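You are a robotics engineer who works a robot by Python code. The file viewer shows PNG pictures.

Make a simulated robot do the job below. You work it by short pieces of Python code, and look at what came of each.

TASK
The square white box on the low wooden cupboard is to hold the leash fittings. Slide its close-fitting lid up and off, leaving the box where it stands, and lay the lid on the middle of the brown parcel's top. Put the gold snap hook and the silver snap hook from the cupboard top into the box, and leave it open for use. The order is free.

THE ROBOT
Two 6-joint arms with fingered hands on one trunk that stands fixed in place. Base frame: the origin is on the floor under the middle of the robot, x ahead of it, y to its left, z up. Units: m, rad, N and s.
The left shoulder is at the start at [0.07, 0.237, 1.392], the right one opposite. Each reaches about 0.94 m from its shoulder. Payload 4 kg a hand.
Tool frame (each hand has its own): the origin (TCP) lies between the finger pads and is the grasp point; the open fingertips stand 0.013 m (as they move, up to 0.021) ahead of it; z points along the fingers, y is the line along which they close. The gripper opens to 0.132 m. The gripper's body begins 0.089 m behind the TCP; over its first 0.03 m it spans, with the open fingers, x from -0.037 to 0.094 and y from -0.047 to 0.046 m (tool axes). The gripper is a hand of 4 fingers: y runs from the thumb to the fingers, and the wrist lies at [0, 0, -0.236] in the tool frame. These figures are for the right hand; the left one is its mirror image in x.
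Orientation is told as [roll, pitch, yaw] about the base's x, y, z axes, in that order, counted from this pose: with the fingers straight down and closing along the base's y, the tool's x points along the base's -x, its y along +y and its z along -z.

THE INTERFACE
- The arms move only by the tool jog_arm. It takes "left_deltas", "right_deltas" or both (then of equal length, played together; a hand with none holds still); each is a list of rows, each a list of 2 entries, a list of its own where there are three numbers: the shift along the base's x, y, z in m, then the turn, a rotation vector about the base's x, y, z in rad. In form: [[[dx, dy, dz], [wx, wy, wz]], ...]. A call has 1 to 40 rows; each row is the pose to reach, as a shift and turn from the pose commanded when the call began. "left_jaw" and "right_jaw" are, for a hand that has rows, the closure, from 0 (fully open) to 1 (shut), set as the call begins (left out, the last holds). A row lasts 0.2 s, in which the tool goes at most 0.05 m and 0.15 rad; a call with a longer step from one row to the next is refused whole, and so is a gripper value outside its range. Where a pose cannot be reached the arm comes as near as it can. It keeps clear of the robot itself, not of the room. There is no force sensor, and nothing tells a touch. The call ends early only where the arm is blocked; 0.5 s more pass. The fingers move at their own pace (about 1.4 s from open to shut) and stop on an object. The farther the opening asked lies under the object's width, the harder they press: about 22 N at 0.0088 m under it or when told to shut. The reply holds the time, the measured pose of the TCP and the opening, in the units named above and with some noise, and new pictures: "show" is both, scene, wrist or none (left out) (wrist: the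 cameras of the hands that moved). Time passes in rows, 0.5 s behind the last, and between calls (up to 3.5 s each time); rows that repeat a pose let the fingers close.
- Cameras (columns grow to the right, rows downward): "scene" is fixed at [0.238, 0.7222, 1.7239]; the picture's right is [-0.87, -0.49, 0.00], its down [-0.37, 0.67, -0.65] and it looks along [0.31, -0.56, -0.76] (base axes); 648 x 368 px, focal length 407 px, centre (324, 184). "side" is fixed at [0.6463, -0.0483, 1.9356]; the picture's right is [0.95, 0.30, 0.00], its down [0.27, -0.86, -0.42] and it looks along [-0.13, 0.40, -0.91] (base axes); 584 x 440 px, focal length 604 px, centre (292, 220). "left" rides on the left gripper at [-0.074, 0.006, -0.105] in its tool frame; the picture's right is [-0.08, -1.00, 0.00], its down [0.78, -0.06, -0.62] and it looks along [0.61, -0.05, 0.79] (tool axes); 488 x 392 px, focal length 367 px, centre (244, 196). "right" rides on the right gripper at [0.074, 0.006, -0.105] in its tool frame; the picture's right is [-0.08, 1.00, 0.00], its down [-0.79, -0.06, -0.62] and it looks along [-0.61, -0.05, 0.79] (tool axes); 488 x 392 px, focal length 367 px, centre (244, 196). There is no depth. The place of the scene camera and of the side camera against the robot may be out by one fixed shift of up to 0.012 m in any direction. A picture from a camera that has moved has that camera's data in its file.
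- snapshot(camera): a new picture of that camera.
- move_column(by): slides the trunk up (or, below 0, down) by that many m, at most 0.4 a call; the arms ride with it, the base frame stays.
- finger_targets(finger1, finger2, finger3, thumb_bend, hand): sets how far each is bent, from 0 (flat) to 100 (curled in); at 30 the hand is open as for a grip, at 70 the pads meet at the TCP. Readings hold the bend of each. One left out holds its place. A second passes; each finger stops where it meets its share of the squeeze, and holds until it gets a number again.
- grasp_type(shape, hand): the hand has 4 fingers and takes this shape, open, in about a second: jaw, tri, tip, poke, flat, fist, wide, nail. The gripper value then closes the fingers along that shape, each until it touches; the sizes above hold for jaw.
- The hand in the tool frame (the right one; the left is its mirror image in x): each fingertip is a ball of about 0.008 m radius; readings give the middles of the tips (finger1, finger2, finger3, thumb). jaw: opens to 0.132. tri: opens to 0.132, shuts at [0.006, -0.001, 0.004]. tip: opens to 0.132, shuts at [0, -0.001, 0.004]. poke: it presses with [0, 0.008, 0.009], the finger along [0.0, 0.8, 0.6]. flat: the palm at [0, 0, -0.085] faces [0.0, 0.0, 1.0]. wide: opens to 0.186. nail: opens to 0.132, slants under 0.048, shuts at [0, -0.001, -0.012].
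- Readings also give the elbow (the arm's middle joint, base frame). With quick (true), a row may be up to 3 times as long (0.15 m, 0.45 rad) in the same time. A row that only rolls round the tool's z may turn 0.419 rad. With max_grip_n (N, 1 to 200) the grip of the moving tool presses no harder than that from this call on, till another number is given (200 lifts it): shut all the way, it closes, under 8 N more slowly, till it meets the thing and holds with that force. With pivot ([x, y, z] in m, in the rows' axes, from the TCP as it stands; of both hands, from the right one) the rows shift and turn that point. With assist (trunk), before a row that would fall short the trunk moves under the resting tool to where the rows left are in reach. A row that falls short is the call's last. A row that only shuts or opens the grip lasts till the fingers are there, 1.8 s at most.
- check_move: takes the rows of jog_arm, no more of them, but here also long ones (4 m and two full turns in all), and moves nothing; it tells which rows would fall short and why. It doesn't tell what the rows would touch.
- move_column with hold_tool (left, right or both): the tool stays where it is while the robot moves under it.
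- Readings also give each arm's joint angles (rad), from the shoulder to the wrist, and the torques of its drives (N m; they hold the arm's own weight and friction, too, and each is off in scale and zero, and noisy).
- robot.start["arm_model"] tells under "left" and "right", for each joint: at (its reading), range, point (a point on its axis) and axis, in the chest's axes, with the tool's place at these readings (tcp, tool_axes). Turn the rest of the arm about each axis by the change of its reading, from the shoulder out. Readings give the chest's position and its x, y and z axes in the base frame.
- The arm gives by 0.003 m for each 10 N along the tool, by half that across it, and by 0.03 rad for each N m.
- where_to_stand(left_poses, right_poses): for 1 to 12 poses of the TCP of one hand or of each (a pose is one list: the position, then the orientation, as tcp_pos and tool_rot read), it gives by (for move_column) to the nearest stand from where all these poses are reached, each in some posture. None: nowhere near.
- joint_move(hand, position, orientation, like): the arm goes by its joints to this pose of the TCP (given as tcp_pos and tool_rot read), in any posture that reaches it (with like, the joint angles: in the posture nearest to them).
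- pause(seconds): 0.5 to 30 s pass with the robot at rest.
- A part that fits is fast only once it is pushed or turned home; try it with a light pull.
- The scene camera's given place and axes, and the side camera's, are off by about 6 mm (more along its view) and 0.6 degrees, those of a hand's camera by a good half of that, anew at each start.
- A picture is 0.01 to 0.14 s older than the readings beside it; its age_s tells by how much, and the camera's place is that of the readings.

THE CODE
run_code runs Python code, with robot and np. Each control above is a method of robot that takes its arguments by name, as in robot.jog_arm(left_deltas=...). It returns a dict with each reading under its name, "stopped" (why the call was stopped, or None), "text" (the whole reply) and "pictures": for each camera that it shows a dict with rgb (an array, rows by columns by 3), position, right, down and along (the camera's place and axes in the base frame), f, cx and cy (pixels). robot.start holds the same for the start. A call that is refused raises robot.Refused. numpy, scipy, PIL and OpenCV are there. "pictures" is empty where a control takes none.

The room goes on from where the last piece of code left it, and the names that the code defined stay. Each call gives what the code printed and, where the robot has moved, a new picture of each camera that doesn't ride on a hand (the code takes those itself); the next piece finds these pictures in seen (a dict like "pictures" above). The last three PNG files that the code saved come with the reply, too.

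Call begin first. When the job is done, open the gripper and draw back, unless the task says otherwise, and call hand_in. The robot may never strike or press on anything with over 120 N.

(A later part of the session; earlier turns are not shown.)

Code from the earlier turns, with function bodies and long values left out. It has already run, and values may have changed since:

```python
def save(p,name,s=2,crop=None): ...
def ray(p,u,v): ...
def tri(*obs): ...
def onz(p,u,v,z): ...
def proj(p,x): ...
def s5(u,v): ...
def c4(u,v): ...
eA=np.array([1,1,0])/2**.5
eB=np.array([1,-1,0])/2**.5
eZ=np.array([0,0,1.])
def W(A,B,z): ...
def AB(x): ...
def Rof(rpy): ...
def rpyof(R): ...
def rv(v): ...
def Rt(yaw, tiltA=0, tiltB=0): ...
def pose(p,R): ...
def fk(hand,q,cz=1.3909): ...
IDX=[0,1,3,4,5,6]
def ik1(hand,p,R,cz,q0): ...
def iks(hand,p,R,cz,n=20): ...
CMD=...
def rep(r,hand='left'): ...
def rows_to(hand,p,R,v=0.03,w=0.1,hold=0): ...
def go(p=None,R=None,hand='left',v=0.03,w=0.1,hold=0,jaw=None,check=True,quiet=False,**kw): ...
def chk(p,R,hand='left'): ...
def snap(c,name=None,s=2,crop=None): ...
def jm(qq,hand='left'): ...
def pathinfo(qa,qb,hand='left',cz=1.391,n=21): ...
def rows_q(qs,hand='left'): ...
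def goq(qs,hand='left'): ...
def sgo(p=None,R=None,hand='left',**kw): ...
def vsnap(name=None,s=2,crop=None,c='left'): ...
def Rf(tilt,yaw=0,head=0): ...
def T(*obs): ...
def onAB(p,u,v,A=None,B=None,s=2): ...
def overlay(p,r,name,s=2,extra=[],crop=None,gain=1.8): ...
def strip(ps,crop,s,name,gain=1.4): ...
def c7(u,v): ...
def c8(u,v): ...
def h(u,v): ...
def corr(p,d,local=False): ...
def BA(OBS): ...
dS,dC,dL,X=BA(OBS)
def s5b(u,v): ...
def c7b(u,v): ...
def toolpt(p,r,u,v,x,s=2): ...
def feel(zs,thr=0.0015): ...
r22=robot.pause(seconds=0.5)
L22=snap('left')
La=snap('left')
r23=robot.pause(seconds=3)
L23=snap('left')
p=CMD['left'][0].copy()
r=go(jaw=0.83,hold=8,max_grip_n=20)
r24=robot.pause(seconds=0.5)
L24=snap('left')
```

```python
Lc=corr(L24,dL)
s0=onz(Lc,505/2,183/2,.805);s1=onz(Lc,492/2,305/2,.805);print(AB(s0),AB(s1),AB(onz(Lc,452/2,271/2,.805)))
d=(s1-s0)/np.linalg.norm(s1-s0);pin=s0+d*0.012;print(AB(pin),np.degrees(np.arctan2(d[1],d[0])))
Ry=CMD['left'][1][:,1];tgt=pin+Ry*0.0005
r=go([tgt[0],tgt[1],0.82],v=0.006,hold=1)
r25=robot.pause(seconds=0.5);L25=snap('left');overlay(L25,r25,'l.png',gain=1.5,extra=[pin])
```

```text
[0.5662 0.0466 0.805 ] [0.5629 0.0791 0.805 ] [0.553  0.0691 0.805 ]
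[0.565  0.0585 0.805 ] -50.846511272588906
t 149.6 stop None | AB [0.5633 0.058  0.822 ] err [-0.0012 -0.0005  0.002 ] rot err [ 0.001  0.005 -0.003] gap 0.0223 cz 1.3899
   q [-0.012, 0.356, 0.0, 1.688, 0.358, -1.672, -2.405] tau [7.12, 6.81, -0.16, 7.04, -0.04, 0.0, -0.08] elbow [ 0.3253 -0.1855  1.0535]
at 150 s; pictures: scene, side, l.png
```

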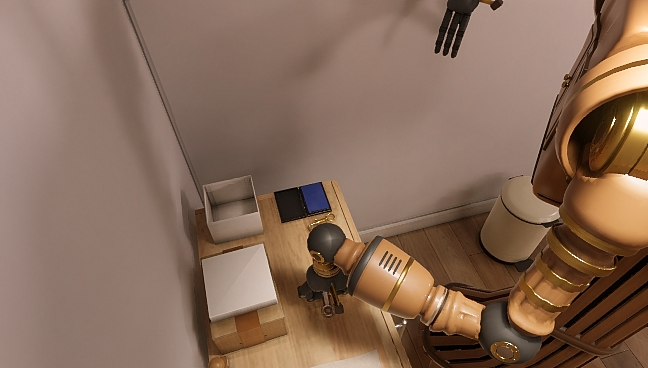

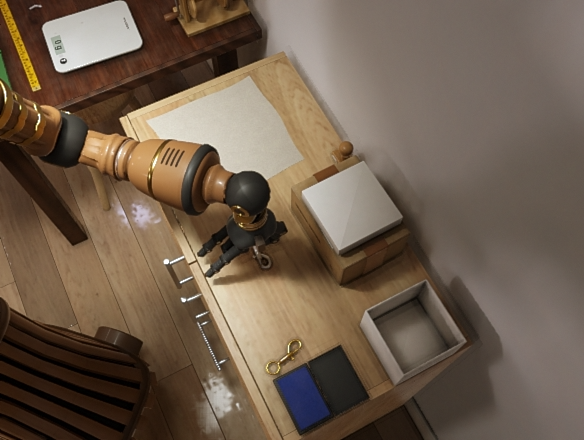

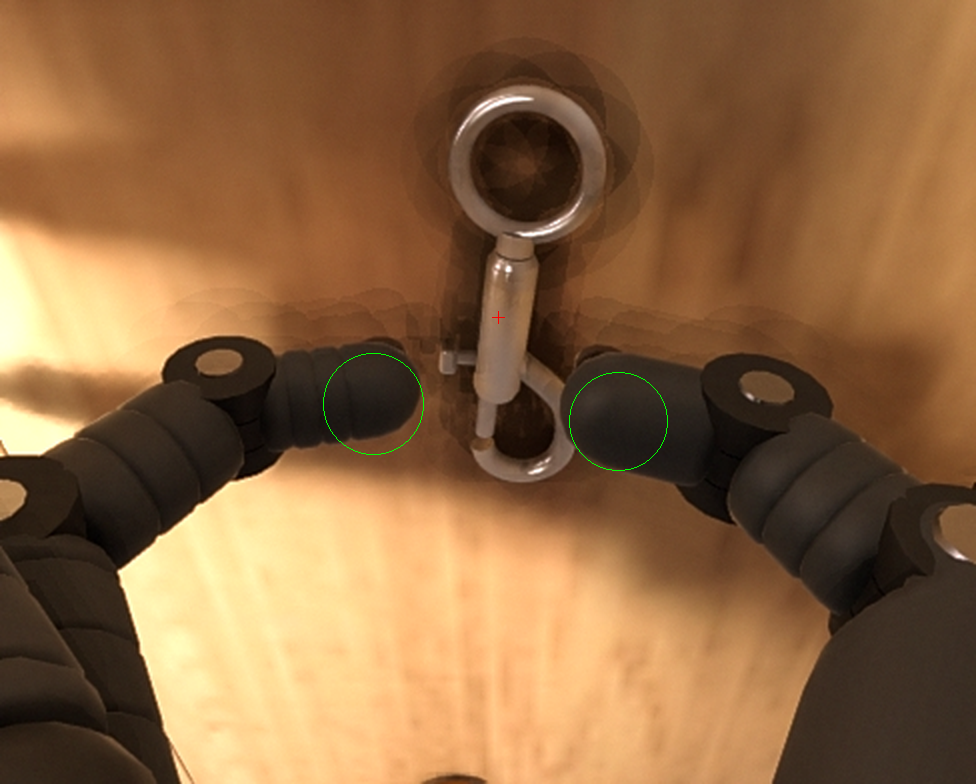

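```python
tgt=tgt+W(0.0015,0,0)
r=go([tgt[0],tgt[1],0.807],v=0.003,hold=1)
r=feel([0.804,0.802,0.801,0.800,0.799,0.798,0.797,0.796],thr=0.0018)
r26=robot.pause(seconds=0.5);rep(r26);L26=snap('left');overlay(L26,r26,'l.png',gain=1.8)
```

```text
t 151.6 stop None | AB [0.5661 0.0577 0.8098] err [ 0.0001 -0.0008  0.0028] rot err [ 0.     0.004 -0.003] gap 0.0223 cz 1.3899
   q [-0.007, 0.342, 0.0, 1.649, 0.344, -1.641, -2.419] tau [6.38, 6.53, -0.13, 7.12, -0.02, 0.01, -0.05] elbow [ 0.3212 -0.1798  1.0496]
0.804 -0.0003 [7.22, 6.4, -0.13, 6.98] [-0.012, -0.0113, -0.0121, -0.0113]
0.802 0.0011 [7.01, 6.8, -0.24, 6.99] [-0.012, -0.0113, -0.0121, -0.0113]
0.801 0.0015 [6.68, 7.55, -0.18, 7.13] [-0.012, -0.0113, -0.0121, -0.0113]
0.8 0.001 [6.65, 6.41, -0.13, 7.13] [-0.012, -0.0113, -0.0121, -0.0113]
0.799 0.0004 [7.15, 6.5, -0.16, 7.0] [-0.012, -0.0113, -0.0121, -0.0113]
0.798 0.001 [7.09, 6.51, -0.02, 7.01] [-0.012, -0.0113, -0.0121, -0.0113]
0.797 0.0005 [6.76, 6.73, -0.18, 7.34] [-0.012, -0.0113, -0.0121, -0.0113]
0.796 0.0015 [6.56, 6.83, -0.23, 7.06] [-0.012, -0.0113, -0.0121, -0.0113]
t 156.7 stop None | AB [0.5667 0.058  0.7975] err [ 0.0007 -0.0005  0.0015] rot err [ 0.     0.004 -0.003] gap 0.0223 cz 1.3899
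   q [-0.007, 0.333, 0.0, 1.616, 0.335, -1.611, -2.431] tau [6.69, 6.94, -0.16, 7.0, 0.01, -0.09, -0.04] elbow [ 0.3192 -0.1796  1.053 ]
at 157 s; pictures: scene, side, l.png
```

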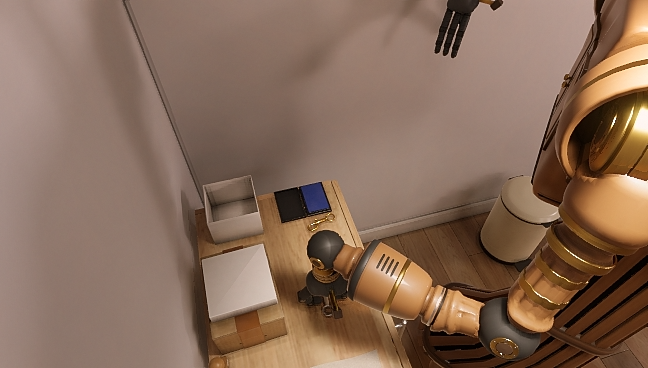

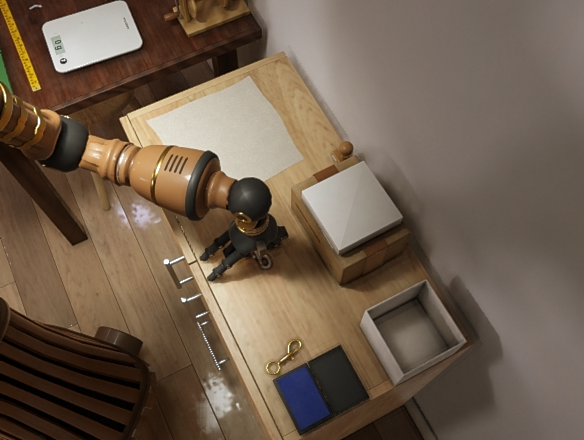

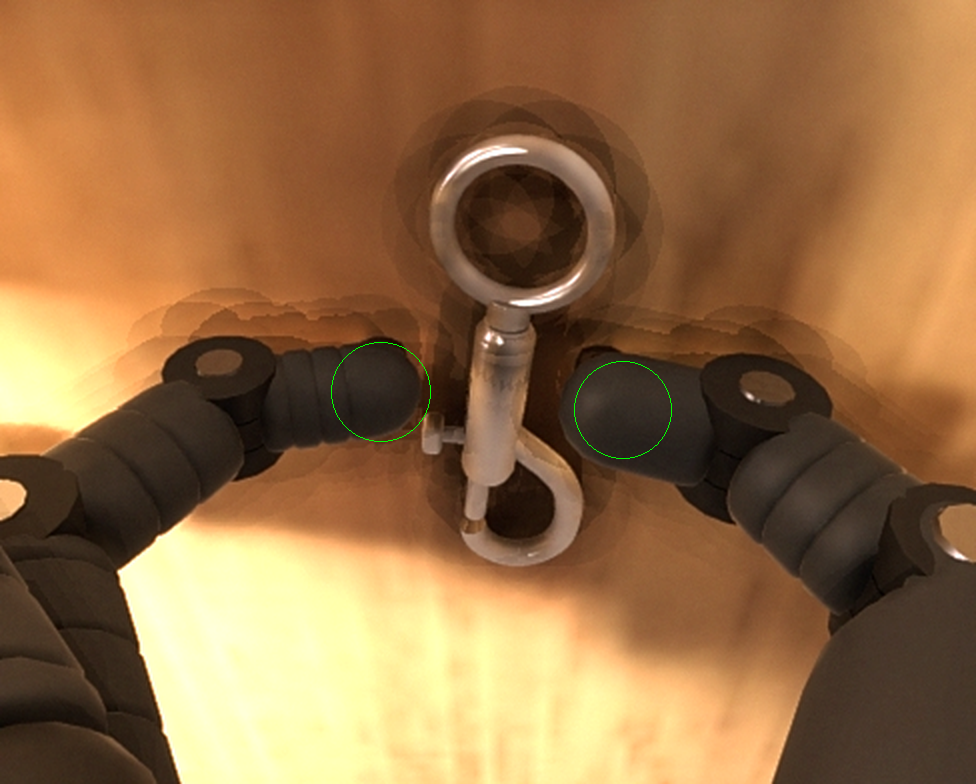

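```python
r=feel([0.795,0.794,0.793],thr=0.0022)
r26=robot.pause(seconds=0.5);rep(r26)
```

```text
0.795 0.0022 [5.81, 7.61, -0.06, 5.99] [-0.012, -0.0113, -0.0121, -0.0129]
0.794 0.0007 [5.44, 6.39, -0.17, 6.08] [-0.012, -0.0113, -0.0121, -0.0129]
0.793 0.0017 [4.36, 4.96, -0.21, 5.24] [-0.012, -0.0113, -0.0121, -0.0129]
t 159.0 stop None | AB [0.5672 0.0571 0.7947] err [ 0.0012 -0.0014  0.0017] rot err [ 0.     0.    -0.003] gap 0.0225 cz 1.3891
   q [-0.007, 0.333, 0.0, 1.613, 0.333, -1.606, -2.431] tau [4.58, 5.26, -0.19, 5.28, 0.28, -0.08, -0.03] elbow [ 0.3224 -0.1848  1.0518]
at 159 s; pictures: scene, side
```

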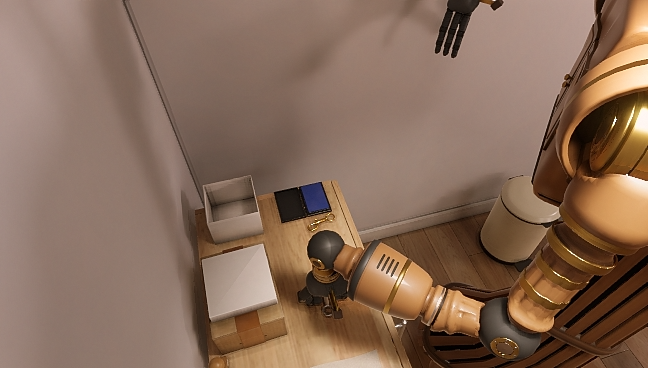

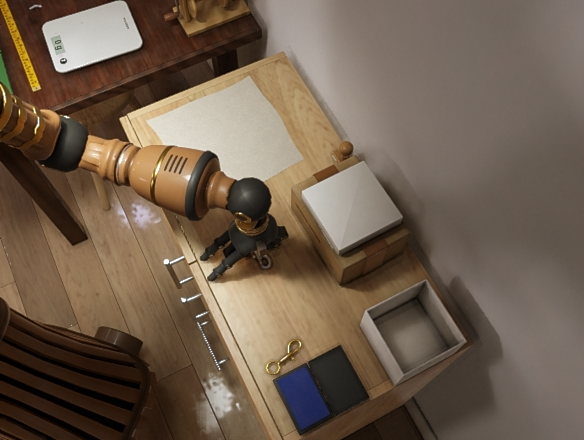

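```python
p=CMD['left'][0].copy();p[2]=0.7945
r=go(p,v=0.002)
r=go(jaw=1.0,hold=8,max_grip_n=5);print(r['left_fingertips'],r['left_bend'])
La=snap('left')
r=go(CMD['left'][0]+[0,0,0.018],v=0.006,hold=1);print(r['left_fingertips'],r['left_bend'])
Lb=snap('left')
r27=robot.pause(seconds=2);rep(r27);L27=snap('left');overlay(L27,r27,'l.png',gain=1.8)
strip([La,Lb,L27],(170,40,340,310),3,'s.png',1.6)
```

```text
t 159.7 stop None | AB [0.5658 0.0583 0.7986] err [-0.0002 -0.0002  0.0041] rot err [-0.001  0.001 -0.003] gap 0.0212 cz 1.389
   q [-0.005, 0.335, 0.0, 1.616, 0.335, -1.611, -2.431] tau [5.76, 6.37, -0.17, 5.96, 0.13, 0.13, -0.08] elbow [ 0.3219 -0.181   1.0533]
t 161.8 stop None | AB [0.5643 0.0573 0.7971] err [-0.0016 -0.0011  0.0026] rot err [-0.01   0.012 -0.003] gap 0.0046 cz 1.3891
   q [-0.002, 0.337, 0.0, 1.609, 0.347, -1.618, -2.433] tau [6.69, 7.65, -0.15, 5.92, -0.41, 0.83, -0.04] elbow [ 0.3242 -0.1795  1.0514]
[[-0.023, 0.0971, -0.007], [0.0006, 0.0095, -0.0114], [0.0238, 0.0971, -0.0076], [0.0001, -0.0134, -0.0131]] [7.0, 74.0, 6.0, 90.0]
t 162.8 stop None | AB [0.5658 0.0569 0.8138] err [-0.0001 -0.0016  0.0013] rot err [ 0.     0.    -0.002] gap 0.0046 cz 1.388
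   q [-0.01, 0.351, 0.0, 1.665, 0.351, -1.649, -2.412] tau [7.13, 7.28, -0.17, 7.28, -0.03, -0.1, -0.07] elbow [ 0.3208 -0.1835  1.0508]
[[-0.0226, 0.0906, -0.0035], [0.0006, 0.0095, -0.0114], [0.0231, 0.0899, -0.0017], [0.0001, -0.0134, -0.0131]] [12.0, 74.0, 13.0, 90.0]
t 164.8 stop None | AB [0.566  0.057  0.8136] err [ 0.     -0.0015  0.0011] rot err [ 0.     0.    -0.002] gap 0.0046 cz 1.3881
   q [-0.01, 0.349, 0.0, 1.665, 0.351, -1.649, -2.414] tau [6.95, 7.17, -0.08, 7.19, 0.03, -0.03, -0.05] elbow [ 0.3208 -0.1835  1.0508]
at 165 s; pictures: scene, side, l.png, s.png
```

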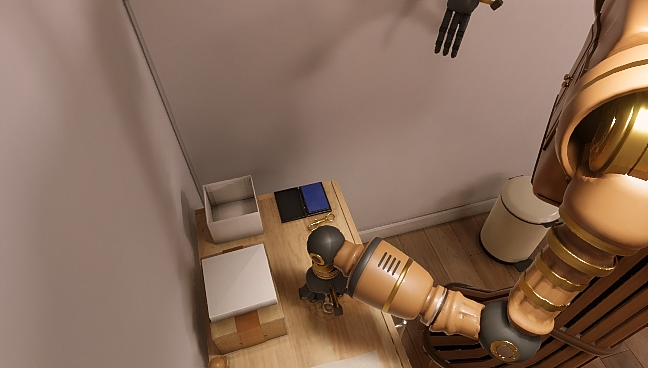

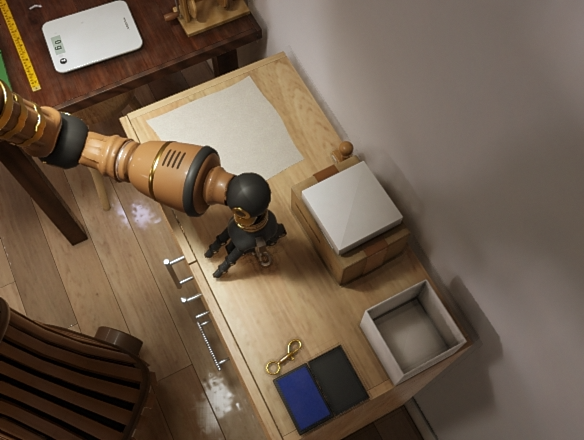

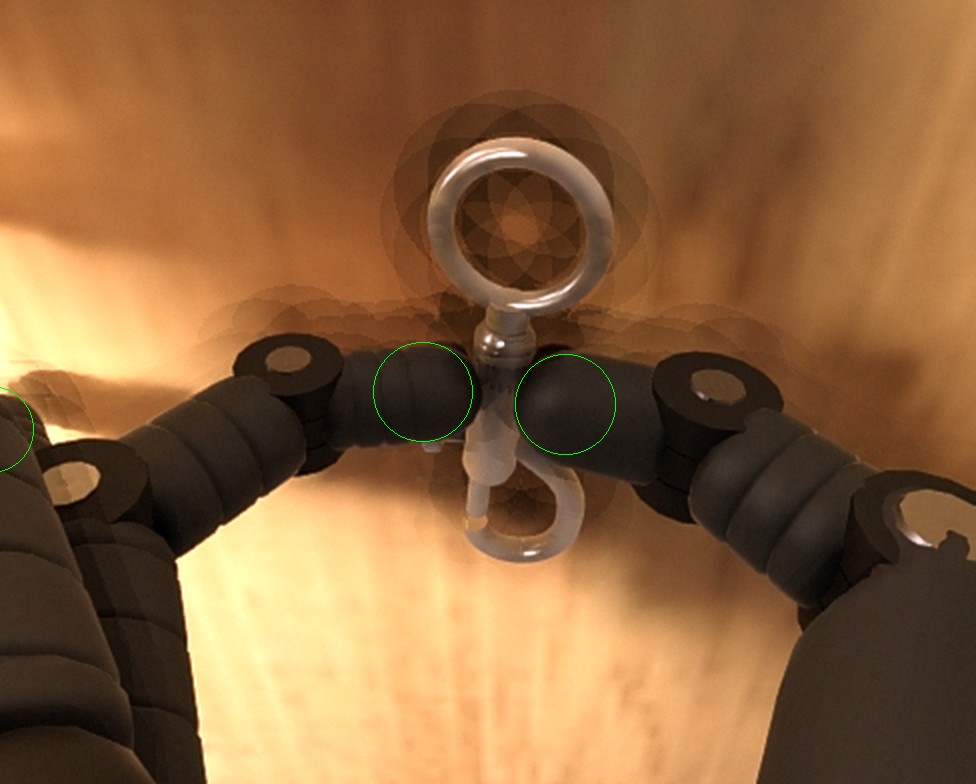

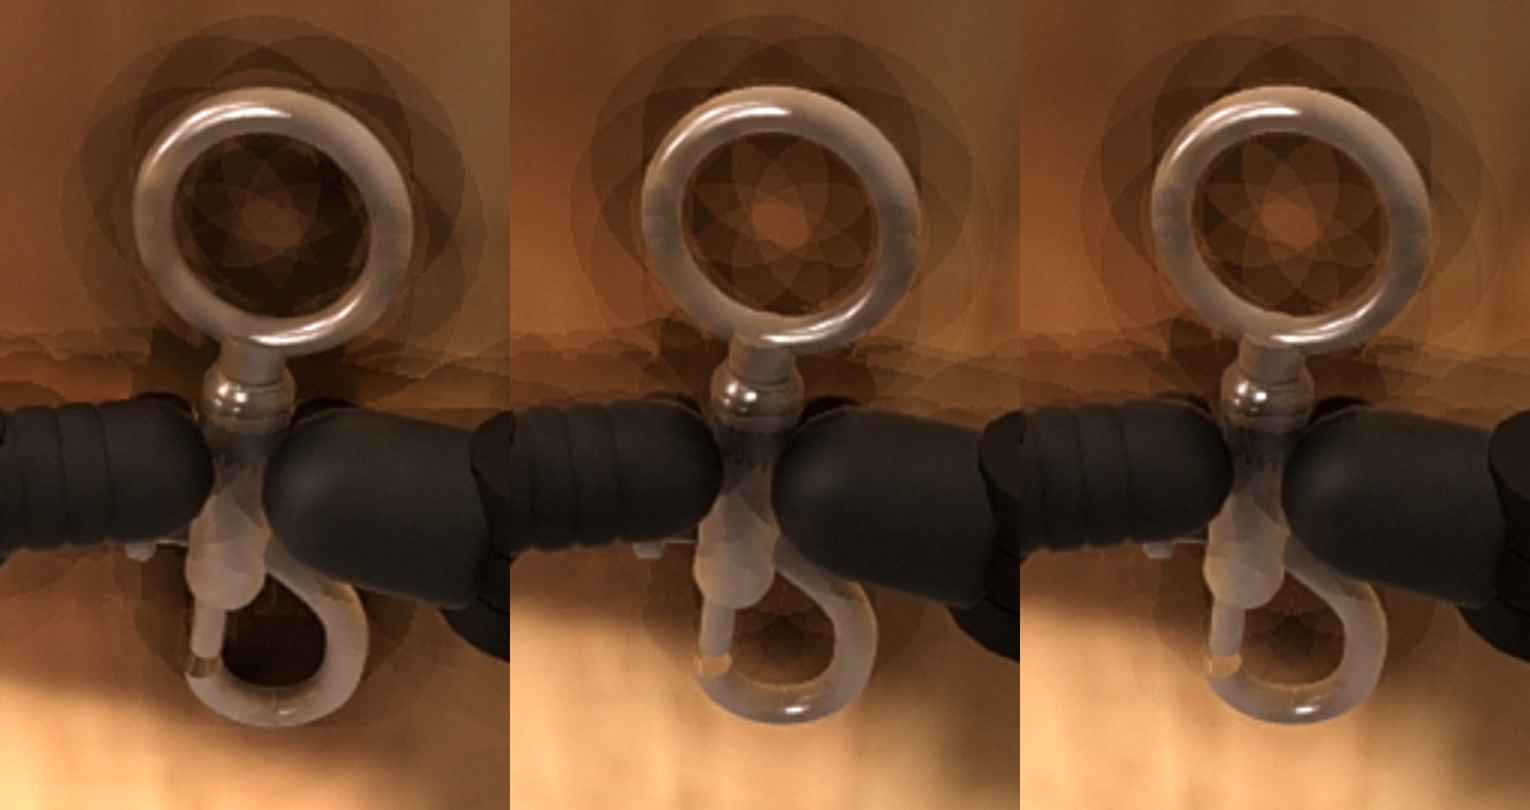

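```python
p=CMD['left'][0].copy();p[2]=0.819
r=go(p,v=0.004,hold=1)
ps=[snap('left')]
for b in (40,58):
    r=robot.finger_targets(finger1=b,finger3=b,hand='left');print(r['left_fingertips'],r['left_bend'],r['left_finger_gap']);ps.append(snap('left'))
r28=robot.pause(seconds=2);rep(r28);print(r28['left_fingertips']);L28=snap('left');overlay(L28,r28,'l.png',gain=1.8)
strip(ps+[L28],(150,40,340,310),2,'s.png',1.6)
```

```text
t 165.6 stop None | AB [0.5653 0.0573 0.8185] err [-0.0007 -0.0012 -0.0005] rot err [-0.002 -0.001 -0.002] gap 0.0045 cz 1.3881
   q [-0.01, 0.354, 0.0, 1.682, 0.356, -1.665, -2.407] tau [6.86, 7.53, -0.15, 7.18, 0.09, -0.04, -0.04] elbow [ 0.3241 -0.1872  1.0547]
[[-0.0233, 0.0857, -0.0008], [0.0006, 0.0095, -0.0114], [0.0231, 0.0899, -0.0017], [0.0001, -0.0134, -0.0131]] [18.0, 74.0, 13.0, 89.0] 0.0883
[[-0.0231, 0.0759, 0.0047], [0.0006, 0.0095, -0.0114], [0.0231, 0.0823, 0.0029], [0.0001, -0.0134, -0.0131]] [28.0, 74.0, 22.0, 89.0] 0.0788
t 169.7 stop None | AB [0.5654 0.0573 0.8184] err [-0.0006 -0.0012 -0.0006] rot err [ 0.     0.    -0.002] gap 0.078 cz 1.3881
   q [-0.01, 0.354, 0.0, 1.682, 0.356, -1.665, -2.407] tau [7.0, 7.23, -0.03, 7.26, 0.03, -0.01, -0.04] elbow [ 0.3241 -0.1872  1.0547]
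[[-0.0231, 0.0739, 0.0048], [0.0006, 0.0095, -0.0114], [0.0226, 0.0802, 0.0034], [0.0001, -0.0134, -0.0131]]
at 170 s; pictures: scene, side, l.png, s.png
```

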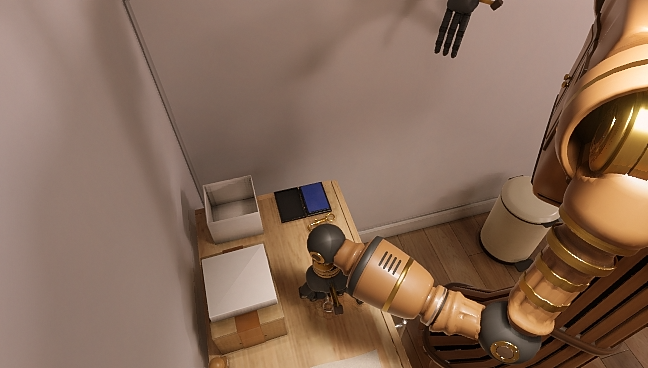

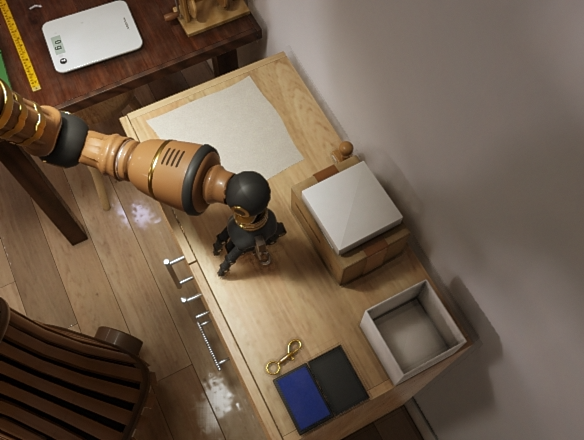

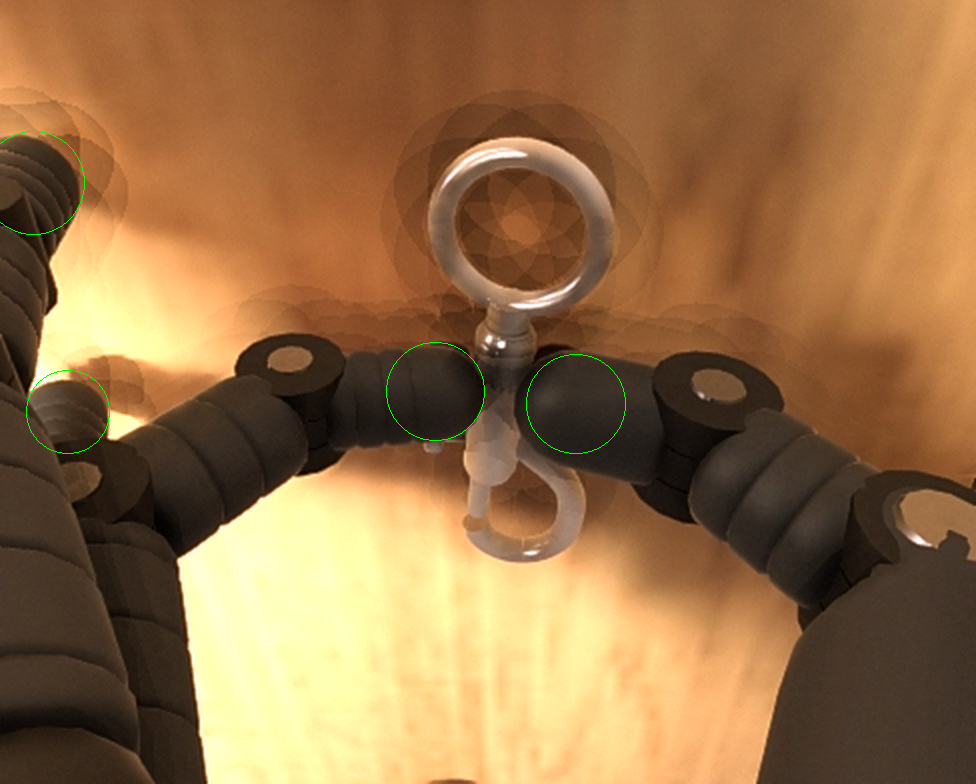

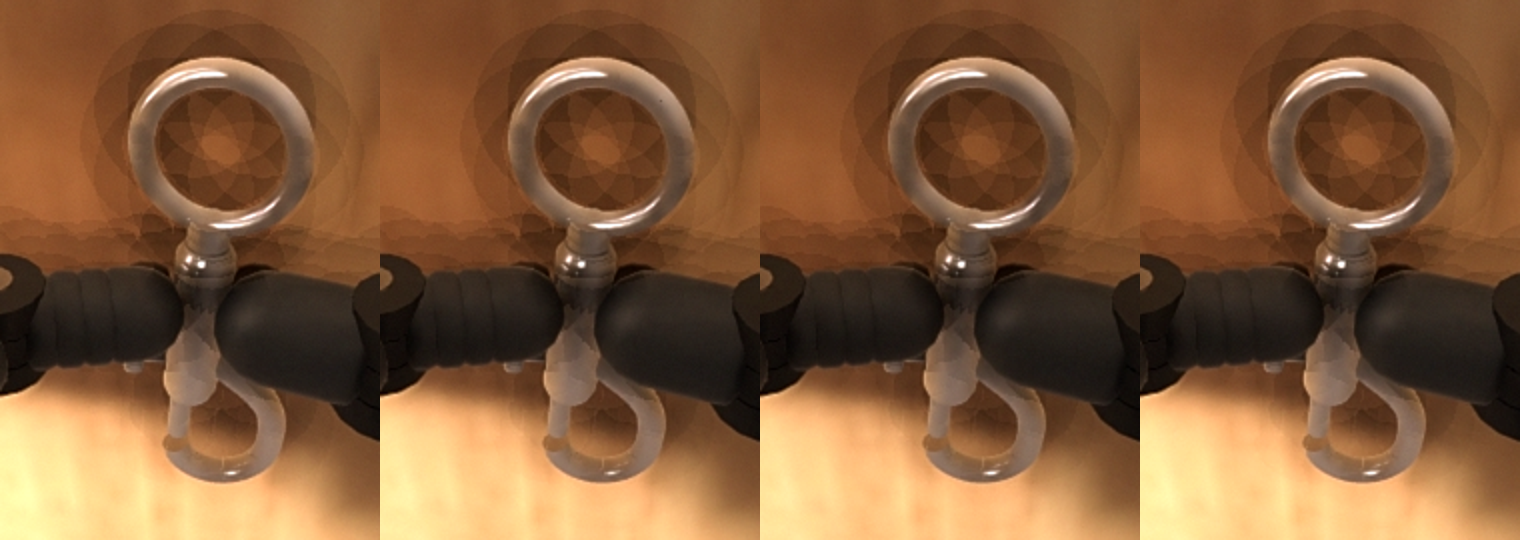

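```python
for k in range(6):
    r=robot.finger_targets(finger1=60,finger3=60,hand='left');print(r['time_s'],r['left_fingertips'],r['left_bend'])
    if min(r['left_bend'][0],r['left_bend'][2])>=58: break
r28=robot.pause(seconds=1);rep(r28);print(r28['left_fingertips'],r28['left_bend']);L28=snap('left');overlay(L28,r28,'l.png',gain=1.8)
```

```text
170.8 [[-0.0235, 0.0655, 0.0089], [0.0006, 0.0095, -0.0114], [0.0228, 0.0721, 0.0071], [0.0001, -0.0134, -0.0131]] [34.0, 74.0, 31.0, 89.0]
172.1 [[-0.0234, 0.0544, 0.0121], [0.0001, 0.0045, -0.0126], [0.0228, 0.0629, 0.0109], [-0.0003, -0.0103, -0.0125]] [41.0, 77.0, 35.0, 56.0]
173.4 [[-0.0228, 0.0498, 0.0121], [0.0001, 0.0045, -0.0126], [0.0235, 0.056, 0.0124], [-0.0003, -0.0103, -0.0125]] [43.0, 77.0, 40.0, 56.0]
174.4 [[-0.0226, 0.0519, 0.012], [0.0001, 0.0045, -0.0126], [0.0232, 0.0507, 0.0119], [-0.0003, -0.0103, -0.0125]] [42.0, 77.0, 43.0, 56.0]
175.7 [[-0.0234, 0.0472, 0.0122], [0.0001, 0.0045, -0.0126], [0.0232, 0.0532, 0.0127], [-0.0003, -0.0103, -0.0125]] [45.0, 77.0, 42.0, 56.0]
177.0 [[-0.0233, 0.048, 0.0104], [0.0001, 0.0045, -0.0126], [0.0228, 0.0425, 0.0102], [-0.0003, -0.0103, -0.0125]] [45.0, 77.0, 48.0, 56.0]
t 178.0 stop None | AB [0.566  0.0575 0.8201] err [ 0.0001 -0.001   0.0011] rot err [-0.003  0.002 -0.003] gap 0.0531 cz 1.3881
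   q [-0.01, 0.356, 0.0, 1.682, 0.36, -1.667, -2.407] tau [6.65, 7.39, -0.14, 6.8, -0.14, 0.11, -0.03] elbow [ 0.3241 -0.1872  1.0547]
[[-0.0233, 0.048, 0.0104], [0.0001, 0.0045, -0.0126], [0.0233, 0.0393, 0.0112], [-0.0003, -0.0103, -0.0125]] [45.0, 77.0, 49.0, 56.0]
at 178 s; pictures: scene, side, l.png
```

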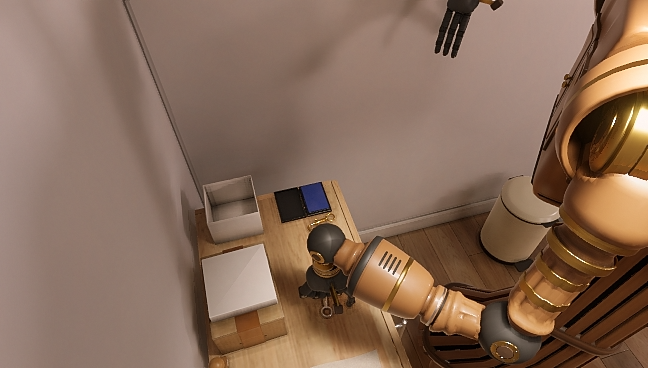

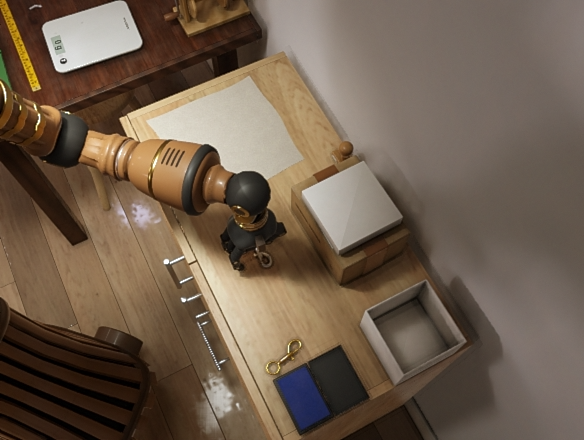

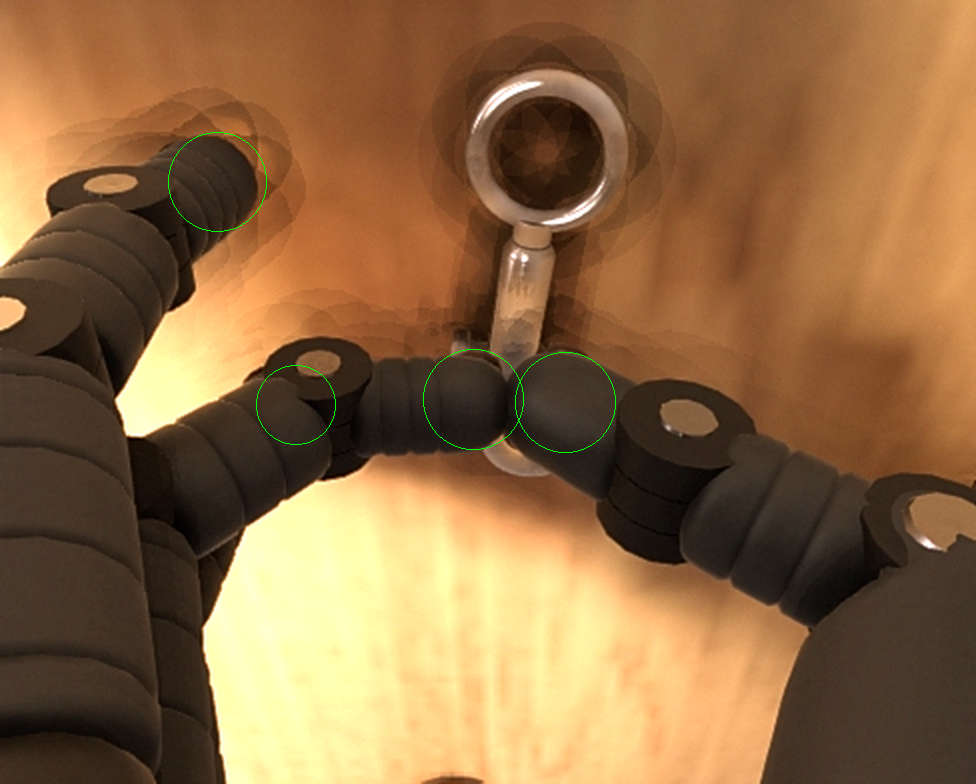

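```python
p=CMD['left'][0].copy();p[2]=0.85
r=go(p,v=0.006,hold=1,max_grip_n=20)
r=robot.grasp_type(shape='nail',hand='left')
r=go(jaw=0.83,hold=8);print(r['left_fingertips'],r['left_bend'],r['left_finger_gap'])
p[2]=0.825;r=go(p,v=0.006,hold=1)
r29=robot.pause(seconds=0.5);L29=snap('left');overlay(L29,r29,'l.png',gain=1.5)
```

```text
t 179.5 stop None | AB [0.567  0.0563 0.8506] err [ 0.001  -0.0022  0.0006] rot err [-0.001  0.    -0.003] gap 0.0531 cz 1.3881
   q [-0.005, 0.389, 0.0, 1.763, 0.394, -1.742, -2.372] tau [7.18, 7.83, -0.1, 6.95, 0.05, -0.13, -0.03] elbow [ 0.3339 -0.1945  1.0592]
t 184.7 stop None | AB [0.567  0.0561 0.8505] err [ 0.0011 -0.0024  0.0005] rot err [-0.001  0.    -0.003] gap 0.0229 cz 1.3881
   q [-0.005, 0.389, 0.0, 1.763, 0.394, -1.742, -2.372] tau [6.84, 7.53, -0.29, 7.1, 0.03, -0.01, -0.03] elbow [ 0.3339 -0.1945  1.0592]
[[-0.023, 0.1027, -0.0132], [-0.0002, 0.0184, -0.0105], [0.0223, 0.1033, -0.0118], [0.0005, -0.0214, -0.0129]] [1.0, 69.0, 1.0, 52.0] 0.0229
t 186.0 stop None | AB [0.5665 0.0567 0.8276] err [ 0.0006 -0.0018  0.0026] rot err [-0.003  0.002 -0.003] gap 0.0229 cz 1.3881
   q [-0.01, 0.365, 0.0, 1.698, 0.367, -1.681, -2.4] tau [7.08, 6.91, -0.16, 6.87, -0.02, 0.06, -0.08] elbow [ 0.3294 -0.1875  1.0549]
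at 187 s; pictures: scene, side, l.png
```

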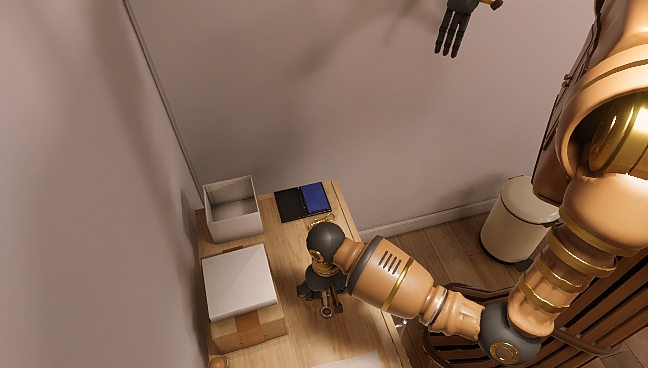

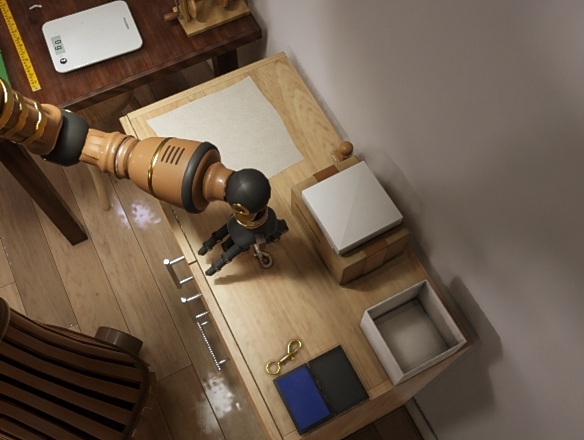

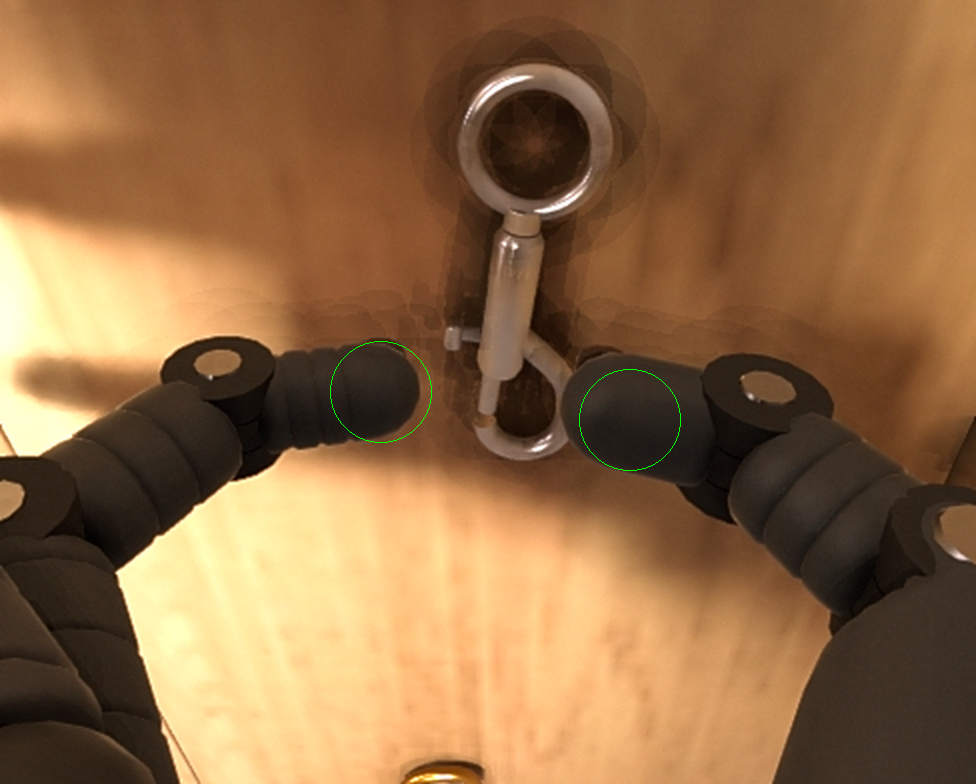

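```python
Lc=corr(L29,dL)
s0=onz(Lc,519/2,235/2,.805);s1=onz(Lc,498/2,378/2,.805);print(AB(s0),AB(s1))
d=(s1-s0)/np.linalg.norm(s1-s0);pin=s0+d*0.012;yw=np.degrees(np.arctan2(d[1],d[0]));print(AB(pin),yw)
Lc=corr(L25,dL);a=onz(Lc,513/2,260/2,.805);b=onz(Lc,496/2,402/2,.805);pin0=a+(b-a)/np.linalg.norm(b-a)*.012;print('before',AB(pin0),AB(tgt))
tgt2=pin+(tgt-pin0)
r=go([tgt2[0],tgt2[1],0.805],Rt(yw-180),v=0.004,hold=1)
r=feel([0.800,0.798,0.796,0.795,0.7945],thr=0.004)
r30=robot.pause(seconds=0.5);rep(r30);L30=snap('left');overlay(L30,r30,'l.png',gain=1.8)
```

```text
[0.5701 0.0443 0.805 ] [0.566  0.0769 0.805 ]
[0.5686 0.0562 0.805 ] -52.1863280210724
before [0.5652 0.0581 0.805 ] [0.566  0.0585 0.805 ]
t 188.1 stop None | AB [0.569  0.0547 0.8062] err [-0.0004 -0.002   0.0012] rot err [ 0.001  0.003 -0.003] gap 0.0229 cz 1.3881
   q [-0.007, 0.351, 0.0, 1.637, 0.351, -1.628, -2.461] tau [7.11, 6.86, -0.11, 7.06, -0.01, -0.04, 0.0] elbow [ 0.3227 -0.1827  1.0529]
0.8 0.0022 [7.07, 6.84, -0.14, 7.07] [-0.0132, -0.0105, -0.0118, -0.0129]
0.798 -0.0001 [6.69, 6.68, -0.27, 7.09] [-0.0132, -0.0105, -0.0118, -0.0129]
0.796 0.0006 [6.8, 7.3, -0.12, 7.29] [-0.0132, -0.0105, -0.0118, -0.0129]
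0.795 0.0013 [6.54, 6.03, -0.08, 6.36] [-0.0132, -0.0105, -0.0118, -0.0129]
0.7945 0.0017 [5.62, 6.84, -0.12, 6.1] [-0.0132, -0.0105, -0.0118, -0.0129]
t 191.9 stop None | AB [0.5672 0.0547 0.7964] err [-0.0021 -0.0019  0.0019] rot err [ 0.001  0.001 -0.003] gap 0.0228 cz 1.3881
   q [-0.007, 0.342, 0.0, 1.613, 0.34, -1.604, -2.47] tau [5.31, 6.8, -0.25, 6.0, 0.07, -0.36, -0.03] elbow [ 0.3203 -0.1867  1.0506]
at 192 s; pictures: scene, side, l.png
```

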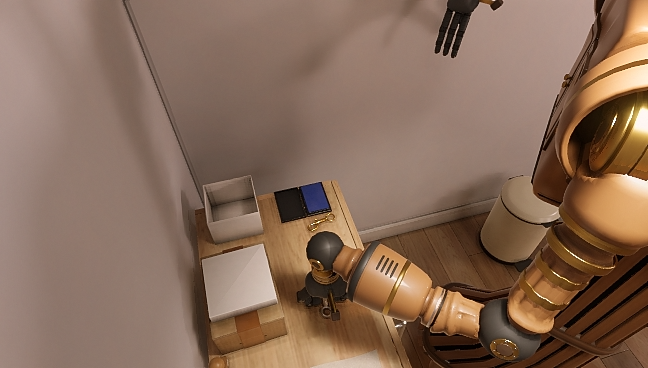

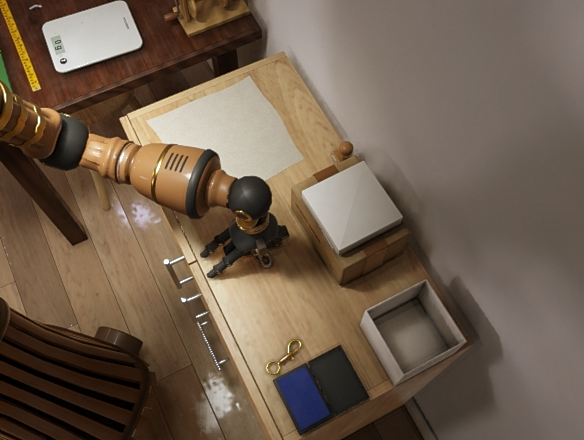

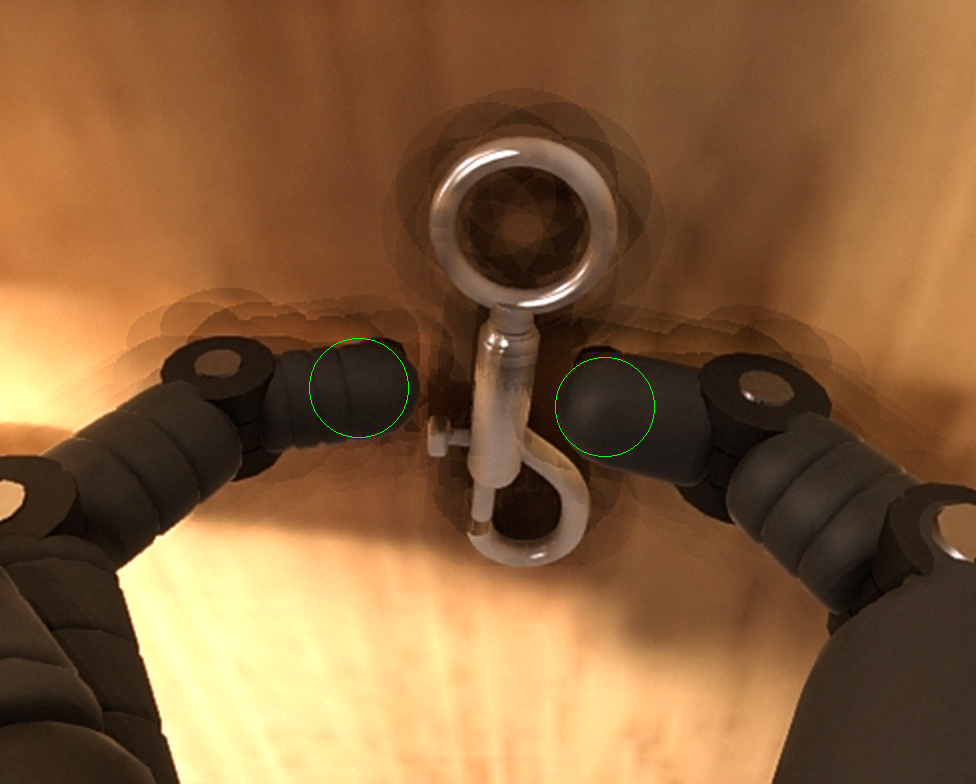

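```python
r=go(jaw=1.0,hold=8,max_grip_n=5);print(r['left_fingertips'],r['left_bend'])
La=snap('left')
r=go(CMD['left'][0]+[0,0,0.016],v=0.006,hold=1);print(r['left_fingertips'],r['left_bend'])
Lb=snap('left')
r31=robot.pause(seconds=15);rep(r31);print(r31['left_fingertips']);L31=snap('left')
strip([La,Lb,L31],(170,40,340,310),3,'s.png',1.6)
```

```text
t 193.8 stop None | AB [0.5666 0.0554 0.7973] err [-0.0028 -0.0013  0.0028] rot err [-0.006  0.012 -0.002] gap 0.005 cz 1.3881
   q [0.0, 0.344, 0.0, 1.606, 0.353, -1.616, -2.471] tau [6.9, 7.9, -0.2, 6.07, -0.34, 0.71, -0.07] elbow [ 0.3229 -0.1836  1.0527]
[[-0.0234, 0.0968, -0.0085], [-0.0007, 0.0092, -0.0116], [0.0238, 0.0968, -0.0077], [0.0003, -0.0138, -0.0129]] [6.0, 74.0, 7.0, 90.0]
t 194.8 stop None | AB [0.5688 0.0561 0.8124] err [-0.0006 -0.0005  0.0019] rot err [ 0.001  0.002 -0.002] gap 0.0049 cz 1.388
   q [-0.007, 0.356, 0.0, 1.653, 0.358, -1.644, -2.454] tau [6.79, 7.53, -0.04, 7.28, 0.06, 0.01, 0.0] elbow [ 0.326  -0.1874  1.0542]
[[-0.0233, 0.0922, -0.0029], [-0.0007, 0.0092, -0.0116], [0.0231, 0.0914, -0.0027], [0.0003, -0.0138, -0.0129]] [11.0, 74.0, 13.0, 90.0]
t 209.8 stop None | AB [0.569  0.0561 0.812 ] err [-0.0004 -0.0006  0.0015] rot err [0.003 0.003 0.   ] gap 0.005 cz 1.3881
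   q [-0.007, 0.356, 0.0, 1.653, 0.356, -1.644, -2.454] tau [6.92, 7.32, -0.09, 7.2, 0.02, -0.04, -0.06] elbow [ 0.326  -0.1874  1.0542]
[[-0.0233, 0.0922, -0.0029], [-0.0007, 0.0092, -0.0116], [0.023, 0.0913, -0.0025], [0.0003, -0.0138, -0.0129]]
at 210 s; pictures: scene, side, s.png
```

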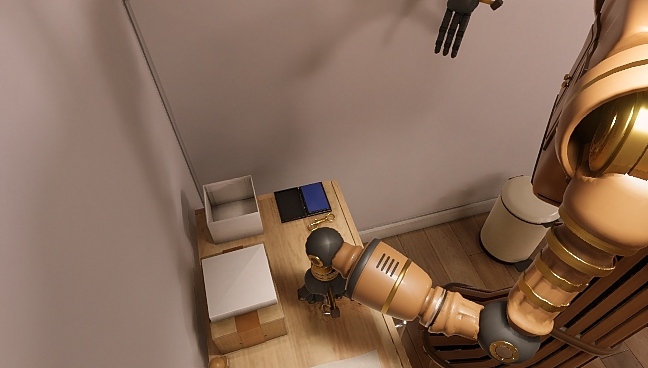

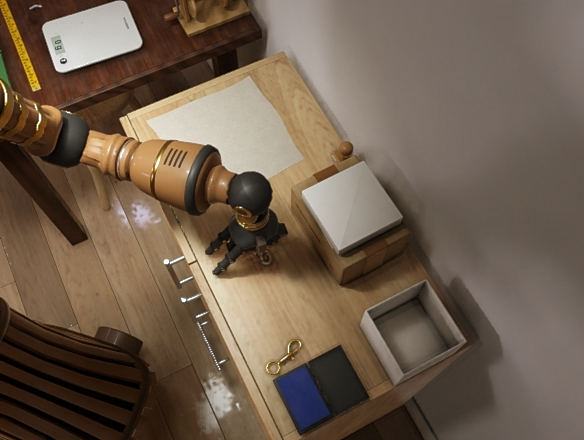

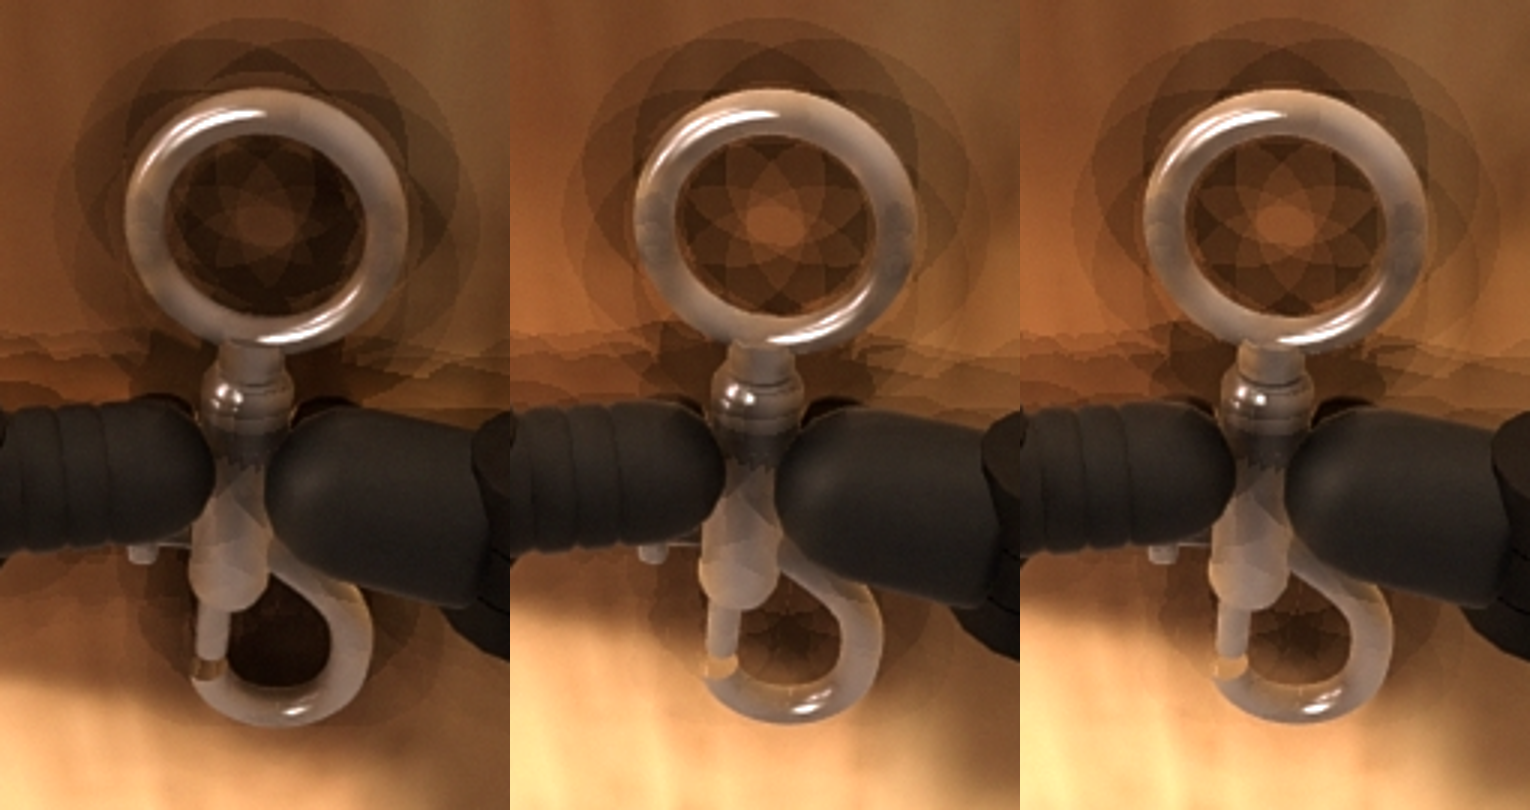

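```python
print([toolpt(L31,r31,u,v,x) for u,v,x in [(288,360,-.011),(70,482,-.011),(717,385,-.011),(935,515,-.012)]])
def seg(a,b,ra,rb,n=10): return [(np.array(a)+(np.array(b)-np.array(a))*s,ra+(rb-ra)*s) for s in np.linspace(0,1,n)]
def handmodel(opened):
    o=0.006 if opened else 0
    B=[]
    f=[(0,.0095+1.3*o,-.0114),(0,.030+1.3*o,-.021),(0,.049+o,-.047),(0,.036,-.095)]
    t=[(0,-.0135-1.2*o,-.013),(0,-.033-1.2*o,-.019),(0,-.052-o,-.045),(0,-.036,-.095)]
    B+=seg(f[0],f[1],.008,.010)+seg(f[1],f[2],.010,.011)+seg(f[2],f[3],.011,.011)
    B+=seg(t[0],t[1],.0095,.011)+seg(t[1],t[2],.011,.012)+seg(t[2],t[3],.013,.014)
    for x in(-.023,.023):
        B+=seg((x,.036,-.095),(x,.102,-.012) if opened else (x,.091,-.003),.011,.010,20)
    for x in (-.027,0,.027):
        for y in(-.037,.037):B+=seg((x,y,-.099),(x,y,-.14),.010,.010,4)
    B+=seg((-.04,0,-.115),(-.08,0,-.108),.015,.02,5)+seg((.04,0,-.13),(.055,0,-.13),.015,.015,2)
    if not opened: B+=seg((-.028,-.002,-.007),(.032,-.008,-.007),.014,.014,6)
    return np.array([b[0] for b in B]),np.array([b[1] for b in B])
HM=[handmodel(0),handmodel(1)]
BOX=dict(A0=.679,A1=.8065,B0=.2885,B1=.4165,zr=.897,t=.0035)
def clear(p,R,b=BOX):
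    walls=[((b['A0'],b['B0']),(b['A0']+b['t'],b['B1'])),((b['A1']-b['t'],b['B0']),(b['A1'],b['B1'])),((b['A0'],b['B0']),(b['A1'],b['B0']+b['t'])),((b['A0'],b['B1']-b['t']),(b['A1'],b['B1']))]
    out=[]
    for c,rad in HM:
        x=(c@R.T+p)@np.array([eA,eB,eZ]).T;m=1
        for lo,hi in walls:
            lo=np.r_[lo,.8];hi=np.r_[hi,b['zr']]
            m=min(m,(np.linalg.norm(np.maximum(0,np.maximum(lo-x,x-hi)),axis=1)-rad).min())
        out.append(m)
    return min(out)
for phi in (10,20,25,30,35,40):
    R=Rt(-135,0,phi);best=None
    for Bc in np.arange(.34,.40,.002):
        z=0.93
        while z>.81 and clear(W(.743,Bc,z-.002),R)>0.005: z-=.002
        if best is None or z<best[0]: best=(z,Bc)
    p=W(.743,best[1],best[0]);q,e=ik1('left',p,R,1.29,[.8,.1,0,1.1,-.1,-1.6,-.8])
    print(phi,np.round(best,3),'hook',AB(p+R@[0,-.002,-.007]),q[IDX].round(2),round(e,3))
```

```text
[array([-0.011 ,  0.0304, -0.0174]), array([-0.011 ,  0.0497, -0.0435]), array([-0.011 , -0.0326, -0.0172]), array([-0.012 , -0.053 , -0.0425])]
10 [0.88  0.364] hook [0.743  0.3608 0.8865] [ 1.23  0.09  0.18  0.17 -1.28 -0.9 ] 0.004
20 [0.88 0.38] hook [0.743  0.3757 0.8859] [ 1.09  0.11  0.42  0.33 -1.3  -0.94] 0.0
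25 [0.878 0.382] hook [0.743  0.3772 0.8835] [ 1.    0.13  0.56  0.42 -1.3  -0.95] 0.0
30 [0.878 0.386] hook [0.743  0.3808 0.8831] [ 0.95  0.15  0.63  0.51 -1.27 -0.97] 0.0
35 [0.876 0.388] hook [0.743  0.3823 0.8806] [ 0.9   0.17  0.68  0.61 -1.23 -1.  ] 0.0
40 [0.878 0.392] hook [0.743  0.386  0.8821] [ 0.86  0.19  0.72  0.71 -1.19 -1.04] 0.0
at 210 s; pictures: none, as the robot has not moved
```

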